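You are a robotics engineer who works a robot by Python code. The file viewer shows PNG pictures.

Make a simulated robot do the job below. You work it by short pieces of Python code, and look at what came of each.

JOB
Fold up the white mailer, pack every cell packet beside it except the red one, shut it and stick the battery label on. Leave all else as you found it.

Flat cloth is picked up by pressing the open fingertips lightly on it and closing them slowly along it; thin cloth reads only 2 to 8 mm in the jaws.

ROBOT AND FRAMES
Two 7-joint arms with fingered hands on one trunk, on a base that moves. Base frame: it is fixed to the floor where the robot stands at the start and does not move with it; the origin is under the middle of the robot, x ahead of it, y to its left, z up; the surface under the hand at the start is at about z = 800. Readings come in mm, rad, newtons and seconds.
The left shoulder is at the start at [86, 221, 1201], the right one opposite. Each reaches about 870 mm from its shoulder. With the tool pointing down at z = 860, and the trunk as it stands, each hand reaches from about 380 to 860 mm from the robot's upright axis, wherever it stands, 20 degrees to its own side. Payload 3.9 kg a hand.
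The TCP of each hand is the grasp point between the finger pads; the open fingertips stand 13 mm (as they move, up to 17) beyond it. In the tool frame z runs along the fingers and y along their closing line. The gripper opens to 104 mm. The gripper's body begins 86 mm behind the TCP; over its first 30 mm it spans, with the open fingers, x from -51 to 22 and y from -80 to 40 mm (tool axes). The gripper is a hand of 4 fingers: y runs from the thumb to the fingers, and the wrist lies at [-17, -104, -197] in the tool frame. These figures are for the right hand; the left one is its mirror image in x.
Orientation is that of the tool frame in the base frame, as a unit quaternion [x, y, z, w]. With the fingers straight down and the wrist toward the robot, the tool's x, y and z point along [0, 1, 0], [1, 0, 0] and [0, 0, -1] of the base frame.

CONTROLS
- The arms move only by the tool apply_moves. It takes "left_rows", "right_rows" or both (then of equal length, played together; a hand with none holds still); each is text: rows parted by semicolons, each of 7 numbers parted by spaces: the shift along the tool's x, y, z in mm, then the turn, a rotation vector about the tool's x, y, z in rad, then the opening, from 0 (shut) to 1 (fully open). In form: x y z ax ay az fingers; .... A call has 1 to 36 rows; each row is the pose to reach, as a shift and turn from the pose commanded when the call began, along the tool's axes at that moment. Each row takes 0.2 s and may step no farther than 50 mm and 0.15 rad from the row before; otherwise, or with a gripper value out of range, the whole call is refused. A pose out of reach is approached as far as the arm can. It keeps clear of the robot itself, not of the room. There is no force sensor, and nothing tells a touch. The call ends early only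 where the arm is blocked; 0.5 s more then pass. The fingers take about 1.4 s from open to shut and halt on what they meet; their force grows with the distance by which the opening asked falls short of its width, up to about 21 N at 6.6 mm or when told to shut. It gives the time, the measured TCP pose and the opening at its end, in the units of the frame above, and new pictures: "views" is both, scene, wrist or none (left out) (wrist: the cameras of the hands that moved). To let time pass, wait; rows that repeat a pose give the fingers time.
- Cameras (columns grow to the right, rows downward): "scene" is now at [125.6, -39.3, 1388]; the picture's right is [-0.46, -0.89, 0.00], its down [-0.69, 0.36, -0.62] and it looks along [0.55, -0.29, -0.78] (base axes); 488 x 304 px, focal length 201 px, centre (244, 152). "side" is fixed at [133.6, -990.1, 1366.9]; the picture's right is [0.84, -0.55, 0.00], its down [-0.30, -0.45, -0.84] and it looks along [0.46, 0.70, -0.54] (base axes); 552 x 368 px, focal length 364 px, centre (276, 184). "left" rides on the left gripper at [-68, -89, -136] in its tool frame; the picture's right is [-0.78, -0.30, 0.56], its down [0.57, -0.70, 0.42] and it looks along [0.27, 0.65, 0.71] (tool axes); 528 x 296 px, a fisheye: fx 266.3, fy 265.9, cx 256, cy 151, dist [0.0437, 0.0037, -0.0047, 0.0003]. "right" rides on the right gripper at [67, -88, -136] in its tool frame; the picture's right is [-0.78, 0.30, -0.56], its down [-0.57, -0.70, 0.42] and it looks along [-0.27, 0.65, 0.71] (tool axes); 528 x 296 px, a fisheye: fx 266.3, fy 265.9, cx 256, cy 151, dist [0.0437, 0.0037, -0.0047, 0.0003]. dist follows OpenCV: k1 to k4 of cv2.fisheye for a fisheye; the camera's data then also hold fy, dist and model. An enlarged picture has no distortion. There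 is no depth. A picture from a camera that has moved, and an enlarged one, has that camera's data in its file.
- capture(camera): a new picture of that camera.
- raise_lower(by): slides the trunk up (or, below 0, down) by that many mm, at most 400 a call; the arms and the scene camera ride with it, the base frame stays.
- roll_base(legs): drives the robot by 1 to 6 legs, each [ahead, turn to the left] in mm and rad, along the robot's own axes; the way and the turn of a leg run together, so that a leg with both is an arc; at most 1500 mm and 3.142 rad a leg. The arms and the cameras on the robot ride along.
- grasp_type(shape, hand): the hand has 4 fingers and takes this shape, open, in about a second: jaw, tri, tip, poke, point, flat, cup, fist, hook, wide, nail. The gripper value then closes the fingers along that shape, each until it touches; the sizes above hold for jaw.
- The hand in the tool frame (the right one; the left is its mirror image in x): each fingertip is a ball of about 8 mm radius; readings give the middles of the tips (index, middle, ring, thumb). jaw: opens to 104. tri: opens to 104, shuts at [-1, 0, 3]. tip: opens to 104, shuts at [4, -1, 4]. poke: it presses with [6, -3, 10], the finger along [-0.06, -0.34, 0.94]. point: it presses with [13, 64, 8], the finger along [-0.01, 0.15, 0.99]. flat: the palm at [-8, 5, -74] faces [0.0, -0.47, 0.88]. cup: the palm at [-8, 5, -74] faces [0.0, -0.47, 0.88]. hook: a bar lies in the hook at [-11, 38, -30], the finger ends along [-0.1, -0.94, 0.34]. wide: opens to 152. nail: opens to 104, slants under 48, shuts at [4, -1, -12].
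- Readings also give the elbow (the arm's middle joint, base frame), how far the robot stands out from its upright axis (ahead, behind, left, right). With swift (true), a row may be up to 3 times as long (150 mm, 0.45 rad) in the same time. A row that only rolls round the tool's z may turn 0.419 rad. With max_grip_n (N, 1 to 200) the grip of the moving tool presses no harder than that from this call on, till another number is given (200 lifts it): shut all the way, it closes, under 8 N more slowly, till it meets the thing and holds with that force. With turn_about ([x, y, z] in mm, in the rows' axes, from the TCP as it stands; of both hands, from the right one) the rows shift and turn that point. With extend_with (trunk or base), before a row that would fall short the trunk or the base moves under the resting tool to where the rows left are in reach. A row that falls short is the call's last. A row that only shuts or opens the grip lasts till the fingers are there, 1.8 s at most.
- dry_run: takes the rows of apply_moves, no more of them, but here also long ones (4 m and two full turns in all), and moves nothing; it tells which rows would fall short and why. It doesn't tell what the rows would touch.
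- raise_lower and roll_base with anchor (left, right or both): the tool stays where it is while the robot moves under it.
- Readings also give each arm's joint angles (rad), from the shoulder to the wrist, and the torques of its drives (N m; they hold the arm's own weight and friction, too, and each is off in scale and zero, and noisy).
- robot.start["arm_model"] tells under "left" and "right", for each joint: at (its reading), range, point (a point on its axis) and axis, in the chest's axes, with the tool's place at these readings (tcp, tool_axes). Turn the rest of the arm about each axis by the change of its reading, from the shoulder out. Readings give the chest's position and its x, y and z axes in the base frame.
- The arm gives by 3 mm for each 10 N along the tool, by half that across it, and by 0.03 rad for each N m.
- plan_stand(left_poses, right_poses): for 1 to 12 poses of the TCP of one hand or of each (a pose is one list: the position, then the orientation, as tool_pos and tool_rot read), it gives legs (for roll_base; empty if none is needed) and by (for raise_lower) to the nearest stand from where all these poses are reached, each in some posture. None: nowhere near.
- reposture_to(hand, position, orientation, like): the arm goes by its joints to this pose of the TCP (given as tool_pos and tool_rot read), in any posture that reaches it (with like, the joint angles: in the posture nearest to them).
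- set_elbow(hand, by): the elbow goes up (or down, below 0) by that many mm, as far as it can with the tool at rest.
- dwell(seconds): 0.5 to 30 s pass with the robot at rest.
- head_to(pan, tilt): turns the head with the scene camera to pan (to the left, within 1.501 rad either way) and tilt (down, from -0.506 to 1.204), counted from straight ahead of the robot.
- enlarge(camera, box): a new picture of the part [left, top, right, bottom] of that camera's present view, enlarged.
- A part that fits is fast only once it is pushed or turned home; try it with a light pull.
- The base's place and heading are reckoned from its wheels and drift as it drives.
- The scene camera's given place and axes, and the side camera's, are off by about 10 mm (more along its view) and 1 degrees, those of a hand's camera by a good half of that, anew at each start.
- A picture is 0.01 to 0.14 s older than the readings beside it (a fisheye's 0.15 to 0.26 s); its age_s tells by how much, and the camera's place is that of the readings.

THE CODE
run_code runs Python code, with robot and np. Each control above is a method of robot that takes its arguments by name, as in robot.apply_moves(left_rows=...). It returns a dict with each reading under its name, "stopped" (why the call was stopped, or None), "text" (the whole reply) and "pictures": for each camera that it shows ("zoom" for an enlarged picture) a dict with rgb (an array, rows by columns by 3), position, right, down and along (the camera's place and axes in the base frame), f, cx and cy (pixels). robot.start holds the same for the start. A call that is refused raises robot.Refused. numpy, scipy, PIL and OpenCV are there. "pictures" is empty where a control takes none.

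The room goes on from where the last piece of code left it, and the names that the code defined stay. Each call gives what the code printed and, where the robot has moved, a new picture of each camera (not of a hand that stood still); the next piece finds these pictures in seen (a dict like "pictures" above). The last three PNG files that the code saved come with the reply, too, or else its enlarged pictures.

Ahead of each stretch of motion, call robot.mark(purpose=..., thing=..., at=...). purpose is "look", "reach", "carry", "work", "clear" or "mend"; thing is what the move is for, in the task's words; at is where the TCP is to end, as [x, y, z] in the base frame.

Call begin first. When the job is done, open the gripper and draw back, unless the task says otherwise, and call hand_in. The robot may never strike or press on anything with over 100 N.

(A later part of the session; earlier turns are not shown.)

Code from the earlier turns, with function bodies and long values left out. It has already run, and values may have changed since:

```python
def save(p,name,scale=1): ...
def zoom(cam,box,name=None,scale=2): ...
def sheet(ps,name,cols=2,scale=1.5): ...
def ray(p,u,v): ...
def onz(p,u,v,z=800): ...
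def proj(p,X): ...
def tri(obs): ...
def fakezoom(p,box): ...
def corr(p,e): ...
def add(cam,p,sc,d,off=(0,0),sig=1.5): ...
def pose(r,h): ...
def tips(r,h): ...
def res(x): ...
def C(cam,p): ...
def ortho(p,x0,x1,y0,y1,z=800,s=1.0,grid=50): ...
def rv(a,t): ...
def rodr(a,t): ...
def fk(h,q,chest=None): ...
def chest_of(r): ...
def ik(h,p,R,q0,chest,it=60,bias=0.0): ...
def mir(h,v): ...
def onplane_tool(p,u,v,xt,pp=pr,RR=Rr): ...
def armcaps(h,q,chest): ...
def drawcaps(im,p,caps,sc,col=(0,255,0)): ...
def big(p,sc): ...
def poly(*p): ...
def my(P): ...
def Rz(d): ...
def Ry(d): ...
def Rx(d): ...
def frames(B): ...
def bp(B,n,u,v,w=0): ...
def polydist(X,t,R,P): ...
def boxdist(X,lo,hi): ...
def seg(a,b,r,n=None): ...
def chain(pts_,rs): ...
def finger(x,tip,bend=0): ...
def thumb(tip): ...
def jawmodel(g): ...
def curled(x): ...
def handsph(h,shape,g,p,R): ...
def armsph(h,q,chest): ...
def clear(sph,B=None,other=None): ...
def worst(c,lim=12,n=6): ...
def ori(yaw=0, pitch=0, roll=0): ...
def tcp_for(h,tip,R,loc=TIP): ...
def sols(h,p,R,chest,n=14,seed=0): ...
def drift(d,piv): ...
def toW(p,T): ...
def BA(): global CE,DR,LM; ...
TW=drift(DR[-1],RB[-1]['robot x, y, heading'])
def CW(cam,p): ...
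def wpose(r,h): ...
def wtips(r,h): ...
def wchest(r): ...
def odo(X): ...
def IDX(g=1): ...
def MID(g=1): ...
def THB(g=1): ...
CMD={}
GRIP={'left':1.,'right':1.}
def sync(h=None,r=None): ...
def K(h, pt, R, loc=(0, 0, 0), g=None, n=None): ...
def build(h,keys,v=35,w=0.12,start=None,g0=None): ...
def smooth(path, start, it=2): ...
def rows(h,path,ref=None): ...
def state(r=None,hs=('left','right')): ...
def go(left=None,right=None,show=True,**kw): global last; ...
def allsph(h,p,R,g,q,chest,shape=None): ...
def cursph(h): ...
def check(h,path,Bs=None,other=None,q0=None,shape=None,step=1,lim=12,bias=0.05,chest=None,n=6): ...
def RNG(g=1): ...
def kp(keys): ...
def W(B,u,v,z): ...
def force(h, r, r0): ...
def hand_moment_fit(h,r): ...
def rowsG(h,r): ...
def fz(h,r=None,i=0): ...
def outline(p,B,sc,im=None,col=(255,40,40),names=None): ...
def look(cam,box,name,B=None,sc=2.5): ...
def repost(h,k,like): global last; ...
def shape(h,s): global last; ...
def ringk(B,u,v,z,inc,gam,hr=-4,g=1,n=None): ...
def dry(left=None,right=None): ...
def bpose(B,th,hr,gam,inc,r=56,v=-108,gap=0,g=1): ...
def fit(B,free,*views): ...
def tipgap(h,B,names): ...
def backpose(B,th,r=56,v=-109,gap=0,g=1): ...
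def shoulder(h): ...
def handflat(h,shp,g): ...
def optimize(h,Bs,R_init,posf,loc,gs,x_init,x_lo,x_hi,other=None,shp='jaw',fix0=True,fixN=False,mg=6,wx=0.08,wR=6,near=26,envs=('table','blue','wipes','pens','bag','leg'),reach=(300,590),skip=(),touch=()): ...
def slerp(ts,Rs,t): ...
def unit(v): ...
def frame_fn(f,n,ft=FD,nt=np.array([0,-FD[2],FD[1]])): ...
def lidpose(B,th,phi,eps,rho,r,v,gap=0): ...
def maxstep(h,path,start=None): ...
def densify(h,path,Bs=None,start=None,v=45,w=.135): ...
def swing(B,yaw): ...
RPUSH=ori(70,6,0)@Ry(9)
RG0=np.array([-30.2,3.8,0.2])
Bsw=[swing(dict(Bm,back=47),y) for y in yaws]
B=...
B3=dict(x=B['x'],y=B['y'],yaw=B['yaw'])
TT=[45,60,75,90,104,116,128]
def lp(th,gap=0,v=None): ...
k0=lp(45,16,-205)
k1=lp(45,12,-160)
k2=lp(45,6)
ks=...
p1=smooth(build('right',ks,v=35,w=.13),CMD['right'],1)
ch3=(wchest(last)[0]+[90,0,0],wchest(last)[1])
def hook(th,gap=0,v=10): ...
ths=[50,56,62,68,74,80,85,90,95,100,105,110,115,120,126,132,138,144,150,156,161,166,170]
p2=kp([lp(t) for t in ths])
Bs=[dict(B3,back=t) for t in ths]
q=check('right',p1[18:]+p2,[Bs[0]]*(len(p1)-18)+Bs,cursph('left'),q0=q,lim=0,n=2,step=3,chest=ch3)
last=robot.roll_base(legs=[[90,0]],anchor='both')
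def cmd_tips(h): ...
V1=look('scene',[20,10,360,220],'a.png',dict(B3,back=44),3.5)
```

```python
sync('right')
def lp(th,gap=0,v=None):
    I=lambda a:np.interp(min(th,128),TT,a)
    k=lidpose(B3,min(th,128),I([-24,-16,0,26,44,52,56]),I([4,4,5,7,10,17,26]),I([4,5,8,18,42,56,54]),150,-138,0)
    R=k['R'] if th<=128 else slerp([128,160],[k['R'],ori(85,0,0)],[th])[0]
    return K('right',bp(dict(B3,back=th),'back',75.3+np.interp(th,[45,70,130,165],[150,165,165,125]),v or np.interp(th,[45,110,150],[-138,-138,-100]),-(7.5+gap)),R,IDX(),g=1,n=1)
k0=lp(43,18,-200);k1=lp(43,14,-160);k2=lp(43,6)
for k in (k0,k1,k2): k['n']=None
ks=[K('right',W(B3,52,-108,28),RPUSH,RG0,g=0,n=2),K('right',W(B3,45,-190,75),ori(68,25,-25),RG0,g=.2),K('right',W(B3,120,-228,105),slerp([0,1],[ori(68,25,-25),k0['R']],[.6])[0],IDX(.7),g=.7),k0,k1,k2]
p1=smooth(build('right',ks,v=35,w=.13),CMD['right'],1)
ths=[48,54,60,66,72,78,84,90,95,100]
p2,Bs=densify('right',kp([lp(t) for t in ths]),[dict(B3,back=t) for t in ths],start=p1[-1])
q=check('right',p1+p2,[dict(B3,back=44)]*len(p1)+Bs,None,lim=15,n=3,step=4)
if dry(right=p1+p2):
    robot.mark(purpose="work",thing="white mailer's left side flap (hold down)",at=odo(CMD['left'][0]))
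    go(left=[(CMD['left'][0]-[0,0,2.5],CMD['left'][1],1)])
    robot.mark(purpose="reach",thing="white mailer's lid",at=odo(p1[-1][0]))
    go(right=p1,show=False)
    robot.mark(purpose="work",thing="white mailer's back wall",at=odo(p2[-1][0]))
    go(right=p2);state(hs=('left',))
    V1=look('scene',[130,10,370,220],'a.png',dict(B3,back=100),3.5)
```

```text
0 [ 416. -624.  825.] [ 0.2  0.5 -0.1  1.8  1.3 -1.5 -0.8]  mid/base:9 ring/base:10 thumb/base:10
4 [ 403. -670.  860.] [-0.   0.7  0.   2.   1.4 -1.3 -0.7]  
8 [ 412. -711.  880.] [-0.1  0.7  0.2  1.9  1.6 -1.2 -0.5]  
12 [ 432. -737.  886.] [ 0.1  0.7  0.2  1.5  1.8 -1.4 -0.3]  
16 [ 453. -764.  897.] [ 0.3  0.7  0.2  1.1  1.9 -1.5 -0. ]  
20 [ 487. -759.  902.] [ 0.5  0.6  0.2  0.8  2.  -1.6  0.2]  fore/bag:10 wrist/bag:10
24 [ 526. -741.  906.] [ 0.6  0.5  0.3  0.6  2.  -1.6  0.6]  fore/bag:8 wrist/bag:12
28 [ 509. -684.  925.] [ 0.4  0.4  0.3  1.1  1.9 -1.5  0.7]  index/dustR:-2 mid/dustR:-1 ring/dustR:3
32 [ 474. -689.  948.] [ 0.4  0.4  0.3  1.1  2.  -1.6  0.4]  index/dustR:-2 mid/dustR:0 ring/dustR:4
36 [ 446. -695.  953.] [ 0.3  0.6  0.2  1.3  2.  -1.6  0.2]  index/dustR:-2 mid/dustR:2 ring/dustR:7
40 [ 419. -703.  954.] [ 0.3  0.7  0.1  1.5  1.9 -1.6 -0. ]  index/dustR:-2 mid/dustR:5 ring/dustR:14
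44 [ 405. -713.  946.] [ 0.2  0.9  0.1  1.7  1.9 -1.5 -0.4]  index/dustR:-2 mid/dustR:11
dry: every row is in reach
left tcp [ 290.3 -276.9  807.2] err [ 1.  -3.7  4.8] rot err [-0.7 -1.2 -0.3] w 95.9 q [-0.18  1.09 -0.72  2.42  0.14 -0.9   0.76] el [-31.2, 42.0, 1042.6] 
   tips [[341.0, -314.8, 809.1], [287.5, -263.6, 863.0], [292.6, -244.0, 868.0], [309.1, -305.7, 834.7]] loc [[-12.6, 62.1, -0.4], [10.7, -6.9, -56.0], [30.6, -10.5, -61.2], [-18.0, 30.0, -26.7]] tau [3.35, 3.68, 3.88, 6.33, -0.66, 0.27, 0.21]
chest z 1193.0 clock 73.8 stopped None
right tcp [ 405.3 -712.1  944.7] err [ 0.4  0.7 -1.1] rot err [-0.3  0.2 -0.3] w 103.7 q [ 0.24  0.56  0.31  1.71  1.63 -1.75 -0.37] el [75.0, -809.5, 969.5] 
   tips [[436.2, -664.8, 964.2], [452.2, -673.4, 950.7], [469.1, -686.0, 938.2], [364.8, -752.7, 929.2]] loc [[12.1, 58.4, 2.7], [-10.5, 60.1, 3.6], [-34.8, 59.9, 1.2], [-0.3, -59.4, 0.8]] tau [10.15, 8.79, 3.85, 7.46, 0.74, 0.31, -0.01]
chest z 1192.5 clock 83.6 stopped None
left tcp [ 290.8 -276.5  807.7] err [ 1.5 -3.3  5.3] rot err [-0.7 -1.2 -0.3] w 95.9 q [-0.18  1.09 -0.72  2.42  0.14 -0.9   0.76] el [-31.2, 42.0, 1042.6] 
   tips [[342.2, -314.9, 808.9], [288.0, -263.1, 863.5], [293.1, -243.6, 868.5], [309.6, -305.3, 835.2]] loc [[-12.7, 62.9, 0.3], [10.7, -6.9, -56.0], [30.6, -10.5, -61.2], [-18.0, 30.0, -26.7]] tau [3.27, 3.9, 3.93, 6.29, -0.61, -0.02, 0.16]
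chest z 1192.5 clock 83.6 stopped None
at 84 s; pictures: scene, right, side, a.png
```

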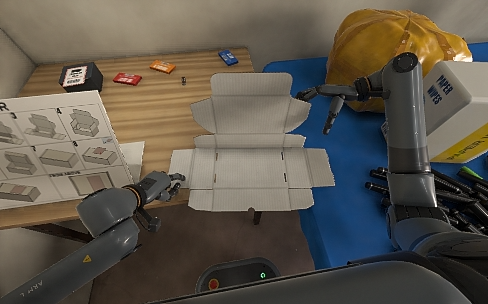

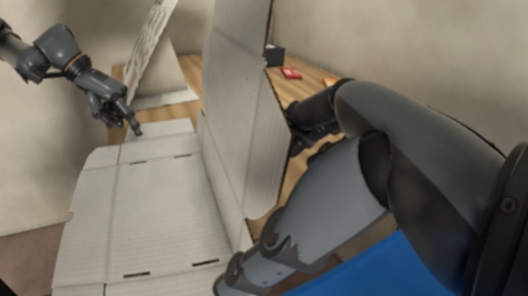

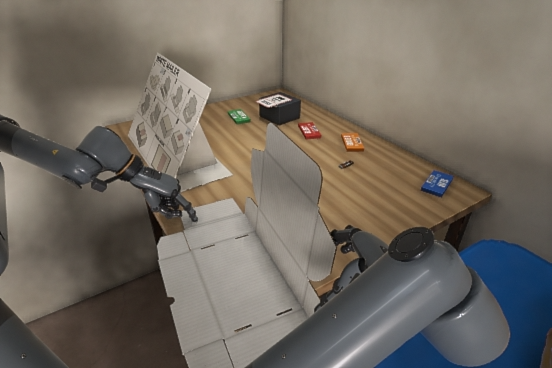

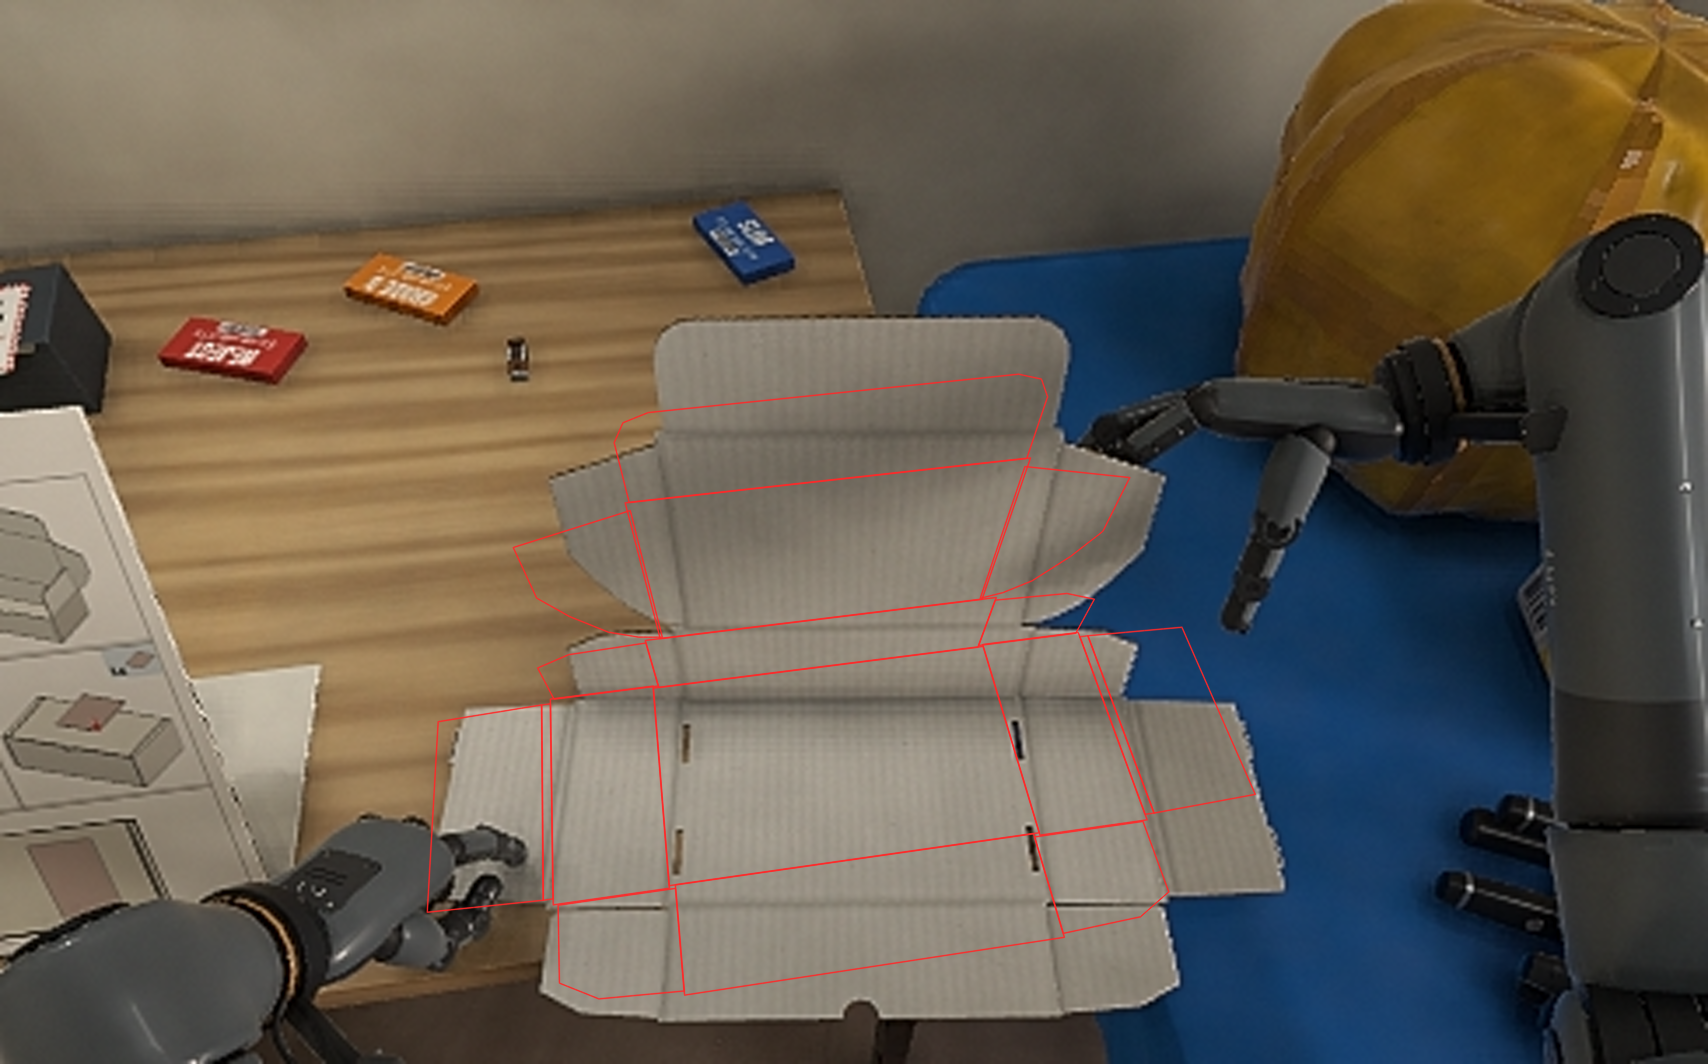

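```python
B=fit(dict(B3,yaw=-9,back=88),['x','y','yaw','back','lid','dustR'],(V1,{'slotLB1':(688,725),'slotLB0':(685,763),'slotLF1':(680,830),'slotLF0':(677,874),'slotRB1':(1015,721),'slotRB0':(1020,759),'slotRF1':(1030,827),'slotRF0':(1035,871),'inLB':(466,709),'inRB':(1233,704),'inRF':(1285,889),'earFL':(540,990),'earFR':(1179,985),'frontL':(660,1021),'frontR':(1060,1019),'dustL':(550,480),'dustR':(1166,478),'earBR':(1137,647),'earBL':(569,651),'lidR':(1065,431),'lidL':(654,434)}))
t,R=frames(B)['back'];print('tips in wall frame',((wtips(last,'right')-t)@R).round())
t,R=frames(B)['base'];print('left tip in box',(wtips(last,'left')[0]-t)@R)
B3=dict(x=B['x'],y=B['y'],yaw=B['yaw']);th0=B['back']
TT=[88,100,112,124,136]
def lp(th,gap=0):
    I=lambda a:np.interp(th,TT,a)
    k=lidpose(B3,min(th,136),I([40,42,46,50,54]),I([5,9,14,22,32]),I([40,45,52,54,52]),150,-138,0)
    R=k['R'] if th<=136 else slerp([136,164],[k['R'],ori(80,0,0)],[th])[0]
    return K('right',bp(dict(B3,back=th),'back',75.3+np.interp(th,[88,97,130,165],[172,198,195,135]),np.interp(th,[88,97,130,160],[-118,-96,-90,-80]),-(7.5+gap)),R,IDX(),g=1,n=1)
ths=[88,91,94,97,102,108,114,120,126,132,138,144,150,156,161,166,170]
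p2,Bs=densify('right',kp([lp(t) for t in ths]),[dict(B3,back=t) for t in ths])
q=check('right',p2,Bs,cursph('left'),lim=8,n=5);dry(right=p2)
for t in (100,130,150,170): print(t,worst(clear(cursph('left'),dict(B3,back=t)),30,8))
```

```text
{'x': 353.0, 'y': -531.3, 'yaw': -8.8, 'back': 83.9, 'lid': 0.5, 'dustR': 1.4} rms px 1.2 []
tips in wall frame [[ 240. -119.  -10.]
 [ 228. -125.  -28.]
 [ 218. -135.  -48.]
 [ 199. -217.   43.]]
left tip in box [-43.81 212.22   7.45]
0 [ 394. -709.  952.] [ 0.2  0.6  0.3  1.8  1.7 -1.6 -0.3]  index/dustR:5
1 [ 383. -705.  957.] [ 0.1  0.7  0.3  1.9  1.7 -1.6 -0.2]  index/dustR:-2 index/lid:5
2 [ 377. -697.  965.] [ 0.1  0.7  0.3  1.9  1.7 -1.5 -0.2]  index/dustR:-2 index/lid:-1
3 [ 371. -690.  972.] [ 0.   0.8  0.3  2.   1.8 -1.5 -0.2]  index/lid:-2 index/dustR:-2
4 [ 363. -682.  979.] [ 0.   0.8  0.3  2.1  1.8 -1.4 -0.3]  index/lid:-2 index/dustR:0 index/tuck:4
5 [ 351. -681.  975.] [-0.1  0.8  0.3  2.1  1.8 -1.4 -0.4]  index/lid:-2 index/dustR:1 index/tuck:5
6 [ 344. -680.  973.] [-0.1  0.8  0.3  2.1  1.8 -1.4 -0.4]  index/lid:8
7 [ 337. -680.  970.] [-0.1  0.8  0.3  2.2  1.8 -1.4 -0.5]  index/lid:-2 index/dustR:2 index/tuck:5
8 [ 323. -678.  965.] [-0.2  0.9  0.3  2.2  1.8 -1.3 -0.6]  index/lid:-2 index/dustR:3 index/tuck:6
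9 [ 308. -676.  958.] [-0.3  0.9  0.3  2.3  1.8 -1.3 -0.6]  index/lid:-2 index/dustR:4 index/tuck:7
10 [ 293. -674.  950.] [-0.3  0.9  0.3  2.4  1.7 -1.3 -0.7]  index/lid:-2 index/dustR:5
11 [ 280. -671.  939.] [-0.4  0.9  0.3  2.5  1.6 -1.3 -0.7]  index/lid:-3 index/dustR:6
12 [ 274. -669.  921.] [-0.4  0.9  0.2  2.5  1.6 -1.2 -0.7]  index/lid:-3
13 [ 273. -667.  903.] [-0.4  1.   0.2  2.5  1.5 -1.2 -0.7]  index/lid:-3
14 [ 275. -665.  886.] [-0.3  1.   0.1  2.4  1.5 -1.2 -0.8]  index/lid:-3
15 [ 280. -663.  870.] [-0.3  1.1 -0.   2.4  1.5 -1.2 -0.8]  index/lid:-3 mid/lid:7
16 [ 285. -662.  857.] [-0.2  1.1 -0.1  2.3  1.5 -1.2 -0.8]  index/lid:-3 mid/lid:5
17 [ 289. -663.  845.] [-0.2  1.1 -0.2  2.3  1.5 -1.2 -0.8]  index/lid:-3 mid/lid:3
18 [ 287. -662.  836.] [-0.2  1.1 -0.2  2.3  1.5 -1.2 -0.8]  index/lid:-3 mid/lid:1
dry: every row is in reach
100 index/inL:-4 index/table:-1 index/brL:8 index/outL:14 thumb/inL:20 thumb/table:23 thumb/brL:25 thumb/outL:28
130 index/inL:-4 index/table:-1 index/brL:8 index/outL:14 thumb/inL:20 thumb/table:23 thumb/brL:25 thumb/outL:28
150 index/inL:-4 index/table:-1 index/brL:8 index/outL:14 thumb/inL:20 thumb/table:23 thumb/brL:25 thumb/outL:28
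170 index/inL:-4 index/table:-1 index/brL:8 index/outL:14 thumb/inL:20 thumb/table:23 thumb/brL:25 thumb/outL:28
at 84 s; pictures: scene, side
```

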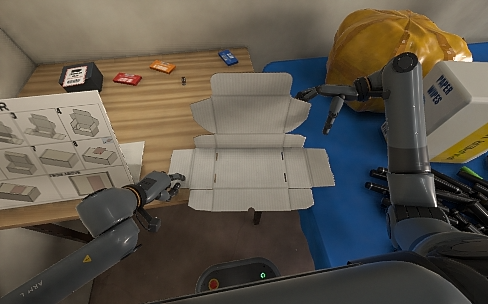

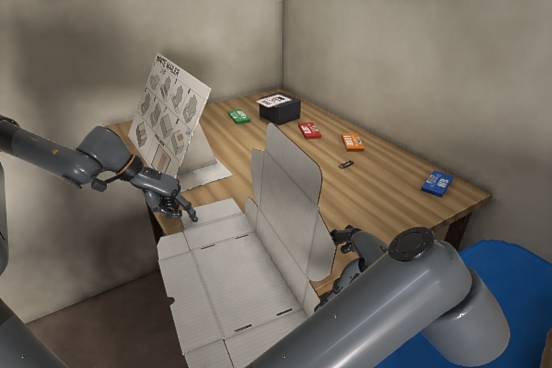

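```python
robot.mark(purpose="work",thing="white mailer's left side flap (hold down)",at=odo(CMD['left'][0]))
c=CMD['left'];go(left=[(c[0]-[0,0,3.5],c[1],1),(c[0]-[0,0,7],c[1],1)]);print(fz('left'))
def lp(th,gap=0,r=None,v=None):
    I=lambda a:np.interp(th,TT,a)
    k=lidpose(B3,min(th,136),I([40,42,46,50,54]),I([4,9,14,22,32]),I([44,47,52,54,52]),150,-138,0)
    R=k['R'] if th<=136 else slerp([136,164],[k['R'],ori(80,0,0)],[th])[0]
    return K('right',bp(dict(B3,back=th),'back',75.3+(r or np.interp(th,[88,130,165],[200,195,135])),v or np.interp(th,[88,130,160],[-92,-88,-80]),-(7.5+gap)),R,IDX(),g=1,n=1)
ths=[83,83,85,90,96,102,108,114]
p2=kp([lp(83,0,176,-110),lp(83,0,190,-100)]+[lp(t) for t in ths[2:]]);Bs=[dict(B3,back=t) for t in ths]
p2,Bs=densify('right',p2,Bs)
q=check('right',p2,Bs,cursph('left'),lim=5,n=5,step=2)
if dry(right=p2):
    robot.mark(purpose="work",thing="white mailer's back wall",at=odo(p2[-1][0]))
    go(right=p2);state(hs=('left',))
    V1=look('scene',[130,60,370,240],'a.png',dict(B3,back=114),3.5)
```

```text
left tcp [ 290.3 -277.7  804.4] err [ 1.  -4.5  9. ] rot err [-1.4 -2.3 -0.3] w 0.1 q [-0.2   1.08 -0.72  2.41  0.12 -0.87  0.76] el [-32.6, 41.3, 1040.7] 
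   tips [[341.7, -316.0, 807.1], [286.4, -263.7, 860.0], [291.4, -244.1, 864.9], [308.6, -306.1, 832.6]] loc [[-12.7, 62.9, 0.3], [10.7, -6.9, -56.0], [30.6, -10.5, -61.2], [-18.0, 30.0, -26.7]] tau [1.18, 3.35, 1.7, 3.22, 0.25, -0.33, 0.11]
chest z 1193.4 clock 84.4 stopped None
resid [-1.18  0.96  0.11] Jz [-0.12  0.14  0.02] Fz 7.9
0 [ 403. -706.  953.] [ 0.2  0.6  0.3  1.7  1.7 -1.7 -0.3]  index/dustR:-3 index/lid:2
2 [ 404. -691.  974.] [ 0.2  0.7  0.2  1.8  1.8 -1.5 -0.1]  index/lid:-2 index/dustR:-1
4 [ 385. -680.  982.] [ 0.1  0.8  0.2  2.   1.8 -1.4 -0.2]  index/lid:-2 index/dustR:0 index/tuck:2
6 [ 353. -677.  976.] [-0.1  0.8  0.2  2.1  1.8 -1.4 -0.4]  index/lid:-2 index/dustR:2 index/tuck:4
8 [ 323. -675.  965.] [-0.2  0.9  0.3  2.3  1.8 -1.3 -0.6]  index/lid:-2 index/dustR:4
dry: every row is in reach
right tcp [ 321.8 -672.8  963.8] err [-1.1  1.9 -1.3] rot err [ 0.2 -0.1 -0.3] w 104.1 q [-0.08  0.49  0.36  2.27  1.56 -1.66 -0.54] el [-15.6, -802.0, 943.6] 
   tips [[340.5, -618.6, 984.0], [360.4, -627.8, 978.7], [381.5, -639.7, 975.7], [291.4, -720.5, 943.2]] loc [[12.0, 59.5, 2.8], [-10.5, 60.1, 3.6], [-34.8, 59.9, 1.2], [1.0, -60.2, 0.3]] tau [5.85, 7.04, 3.64, 6.32, 0.41, 0.46, 0.09]
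chest z 1193.2 clock 86.6 stopped None
left tcp [ 291.2 -278.4  804.4] err [ 1.9 -5.2  9. ] rot err [-1.3 -2.2 -0.3] w 0.1 q [-0.2   1.08 -0.72  2.41  0.11 -0.87  0.76] el [-32.6, 41.3, 1040.7] 
   tips [[342.6, -316.8, 807.0], [287.4, -264.5, 860.0], [292.4, -244.9, 864.9], [309.5, -306.9, 832.5]] loc [[-12.7, 62.9, 0.3], [10.7, -6.9, -56.0], [30.6, -10.5, -61.2], [-18.0, 30.0, -26.7]] tau [0.74, 4.44, 1.82, 3.64, 0.2, -0.57, 0.07]
chest z 1193.2 clock 86.6 stopped None
at 87 s; pictures: scene, right, left, side, a.png
```

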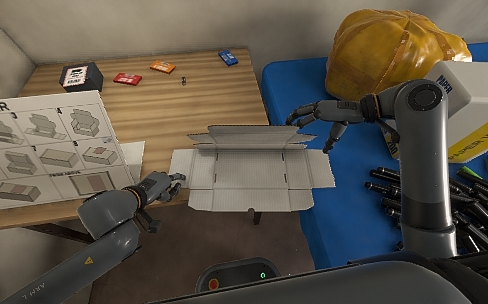

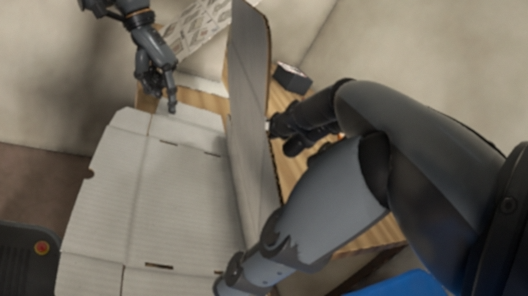

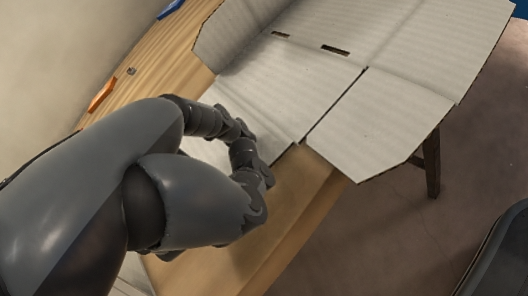

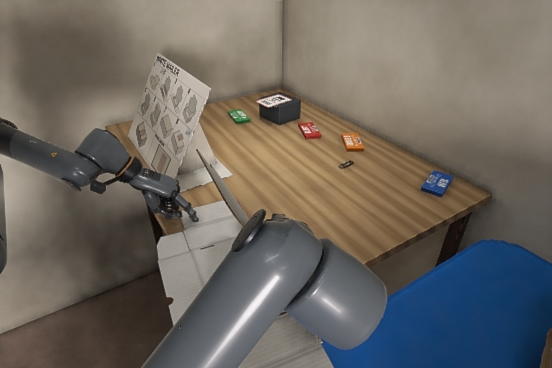

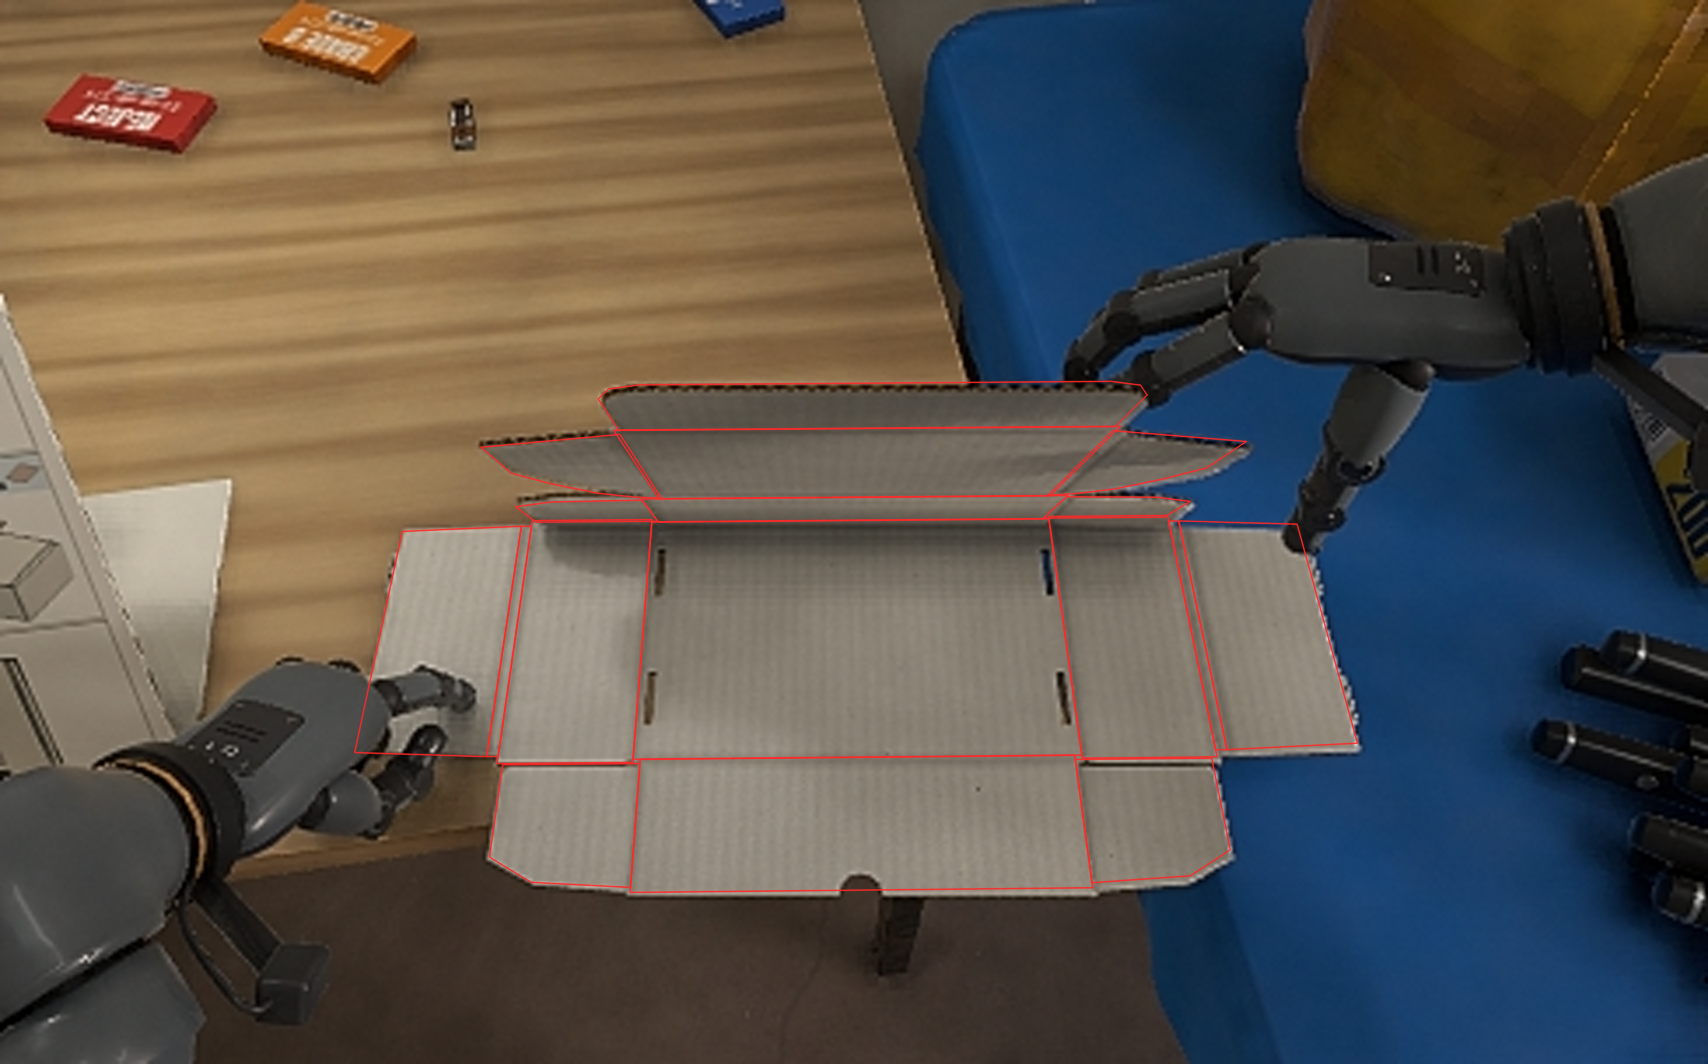

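```python
B3=dict(x=352,y=-531.5,yaw=-9.1)
ths=[120,126,132,138,144,150,156,161,166,170,173]
def lq(t): return lp(t,r=np.interp(t,[120,135,173],[196,190,115]))
p2,Bs=densify('right',kp([lq(t) for t in ths]),[dict(B3,back=t) for t in ths])
q=check('right',p2,Bs,cursph('left'),lim=12,n=7,step=3)
if dry(right=p2):
    robot.mark(purpose="work",thing="white mailer's back wall (crease it fully)",at=odo(p2[-1][0]))
    go(right=p2);state(hs=('left',))
    V1=look('scene',[130,90,370,270],'a.png',dict(B3,back=173),3.5)
    V2=look('left',[200,0,528,296],'b.png',dict(B3,back=173),2)
```

```text
0 [ 306. -673.  958.] [-0.2  0.6  0.3  2.3  1.6 -1.6 -0.6]  index/lid:-2 index/dustR:5 index/tuck:7
3 [ 271. -667.  923.] [-0.4  0.9  0.2  2.5  1.5 -1.3 -0.7]  index/lid:-3 index/dustR:9
6 [ 280. -663.  869.] [-0.3  1.  -0.   2.4  1.5 -1.2 -0.8]  index/lid:-3 mid/lid:7
9 [ 299. -664.  833.] [-0.1  1.1 -0.2  2.3  1.4 -1.2 -0.8]  index/lid:-3 mid/lid:1 ring/lid:9 ring/back:10
10 [ 303. -665.  826.] [-0.1  1.1 -0.2  2.2  1.4 -1.2 -0.8]  index/lid:-3 mid/lid:0 ring/back:7 ring/lid:7 index/base:11 mid/base:11
dry: every row is in reach
right tcp [ 298.9 -662.2  841.4] err [-4.5  2.9 14.9] rot err [ 3.2 -3.1  1.3] w 100.9 q [-0.18  0.58  0.01  2.24  1.24 -1.57 -1.  ] el [-45.6, -808.3, 951.7] 
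   tips [[296.1, -601.5, 841.9], [319.4, -604.4, 841.8], [342.6, -606.5, 848.1], [288.9, -721.5, 837.2]] loc [[12.0, 59.5, 2.8], [-11.4, 60.2, 4.0], [-34.9, 62.0, -1.2], [1.0, -60.2, 0.3]] tau [-0.23, 5.38, 0.54, -3.27, -3.37, 0.51, 0.44]
chest z 1194.2 clock 89.2 stopped None
left tcp [ 288.9 -277.5  805.3] err [-0.4 -4.3  9.9] rot err [-1.2 -2.4 -0.1] w 0.1 q [-0.19  1.08 -0.72  2.4   0.11 -0.88  0.76] el [-32.5, 39.6, 1039.9] 
   tips [[340.4, -315.7, 807.9], [284.8, -263.8, 860.9], [289.8, -244.1, 865.9], [307.3, -306.0, 833.4]] loc [[-12.7, 62.9, 0.3], [10.7, -6.9, -56.0], [30.6, -10.5, -61.2], [-18.0, 30.0, -26.7]] tau [0.37, 4.12, 0.9, 4.84, 0.47, -0.41, 0.01]
chest z 1194.2 clock 89.2 stopped None
at 91 s; pictures: scene, right, left, side, a.png, b.png
```

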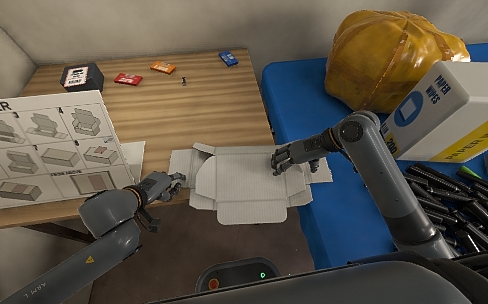

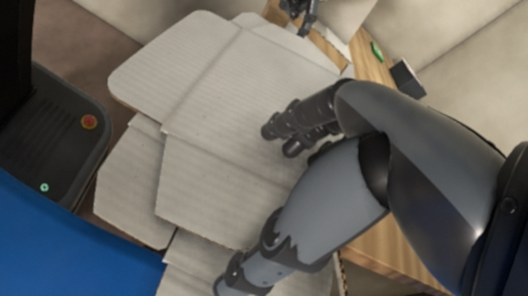

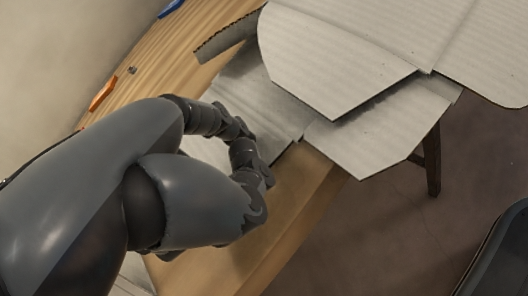

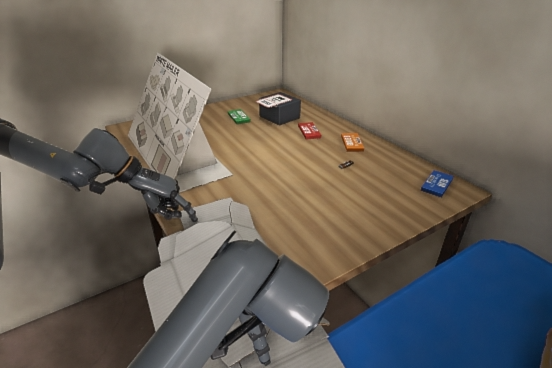

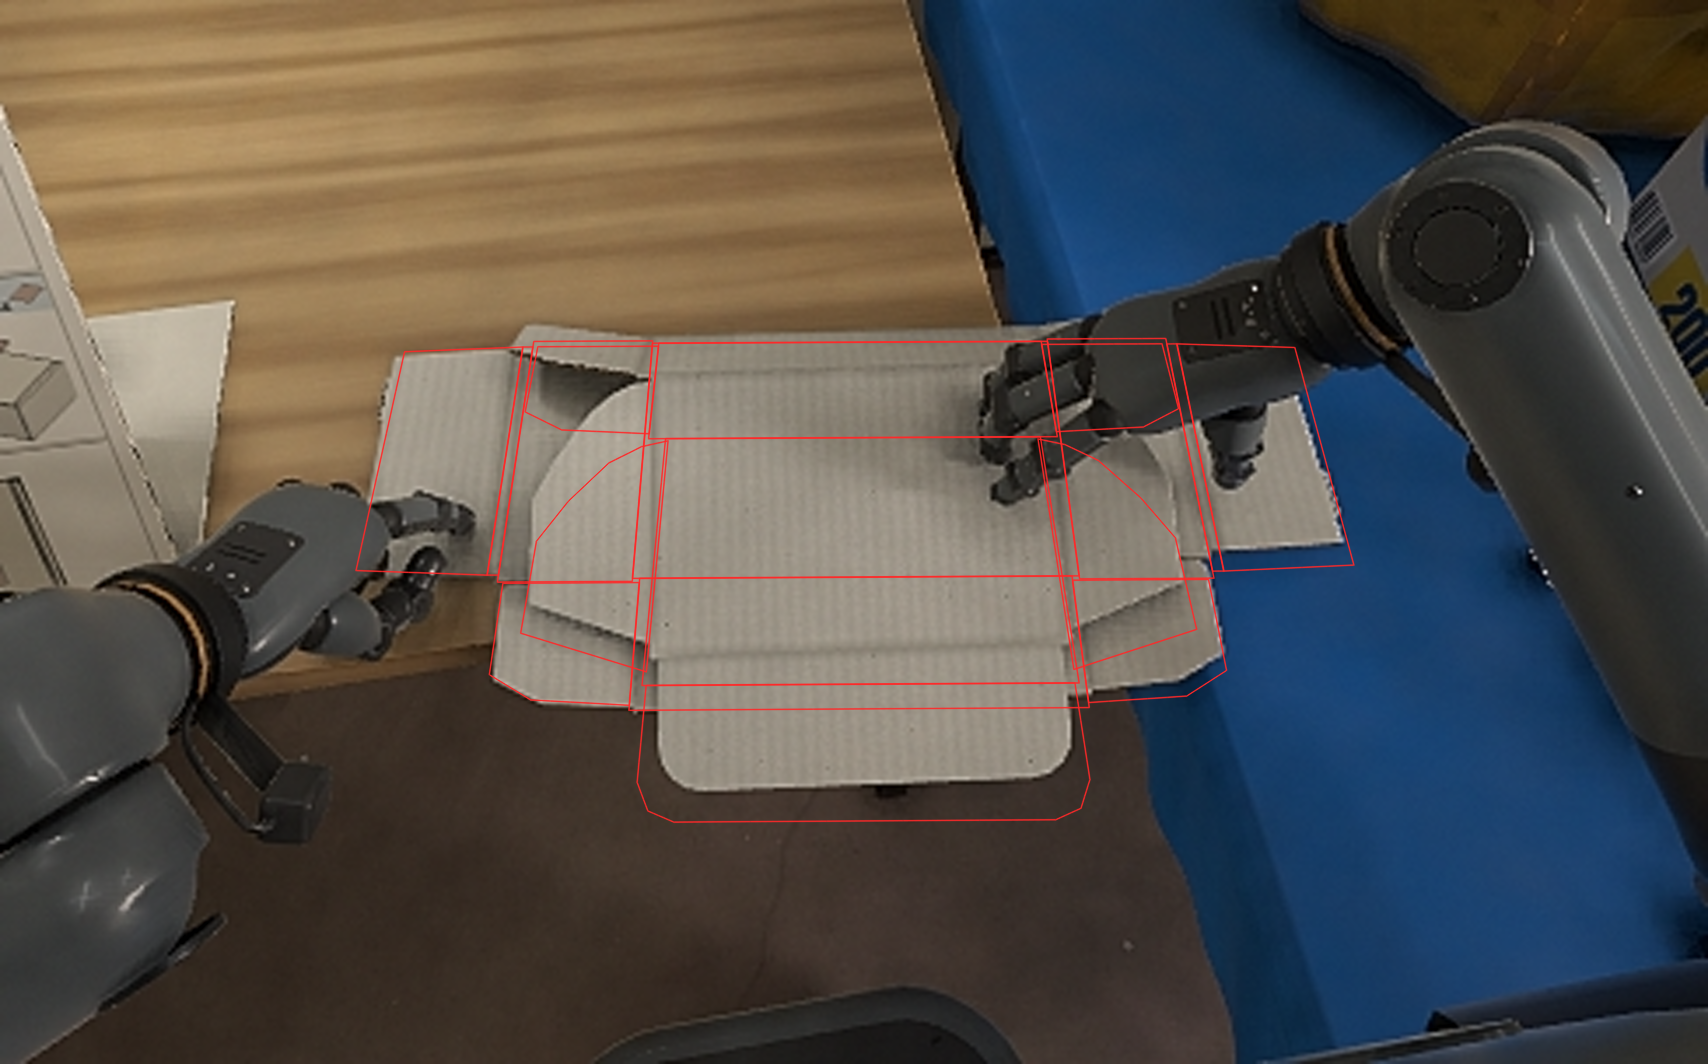

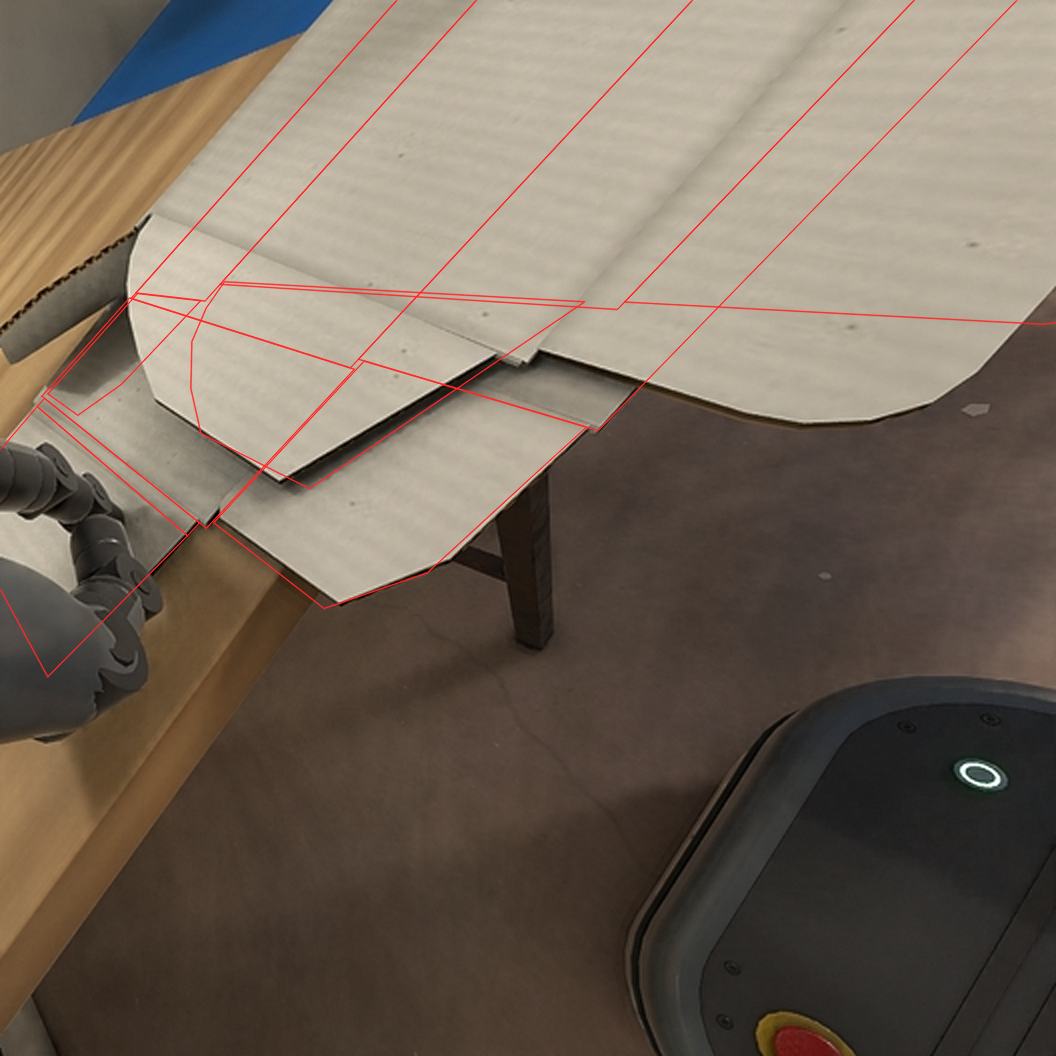

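```python
print(fz('right',i=2))
B=fit(dict(B3,back=135,lid=55),['x','y','yaw','back','lid','earBL'],(V1,{'inLB':(395,357),'inRF':(1342,541),'earFL':(491,677),'earFR':(1224,655),'frontL':(633,712),'dustL':(529,603),'dustR':(1184,585),'earBL':(511,349),'lidR':(1073,646),'lidL':(648,660),'backL':(645,376)}),(V2,{'dustL':(283,482),'lidL':(527,364),'earFL':(340,604),'dustL2':(155,396),'frontL':(597,431),'outLF':(207,524)}))
tipgap('right',B,['back','lid'])
c=CMD['right']
robot.mark(purpose="mend",thing="white mailer's back wall (ease the pressure)",at=odo(c[0]+[0,0,30]))
go(right=[(c[0]+[0,0,15],c[1],1),(c[0]+[0,0,30],c[1],1)])
V1=look('scene',[130,90,370,270],'a.png',B,3.5)
V2=look('left',[200,0,528,296],'b.png',B,2)
```

```text
resid [ 3.25 -0.35 -0.22] Jz [ 0.09  0.12 -0.01] Fz 11.5
{'x': 356.6, 'y': -530.5, 'yaw': -7.4, 'back': 140.7, 'lid': 54.8, 'earBL': -11.4} rms px 3.7 [('inRF', [7.0, 2.0]), ('backL', [-9.0, 4.0]), ('dustL', [-8.0, 1.0]), ('dustL2', [1.0, 7.0]), ('frontL', [1.0, -7.0])]
back tip centres to panel [ 69.8  46.4  23.  103.6]
lid tip centres to panel [13.   6.7  6.6 92. ]
right tcp [ 301.4 -663.6  855.4] err [-2.   1.6 -1.1] rot err [ 0.3 -0.4  0.2] w 101.9 q [-0.13  0.59  0.01  2.27  1.22 -1.64 -0.89] el [-34.4, -813.3, 952.6] 
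   tips [[299.7, -602.9, 852.9], [322.8, -604.3, 852.0], [342.9, -619.3, 853.1], [291.0, -723.2, 853.8]] loc [[12.0, 59.5, 2.8], [-11.0, 62.1, 3.9], [-33.4, 50.7, 2.8], [0.1, -60.5, 1.2]] tau [5.1, 6.03, 4.11, 6.86, -0.36, 0.11, 0.1]
chest z 1193.1 clock 91.5 stopped None
at 92 s; pictures: scene, right, side, a.png, b.png
```

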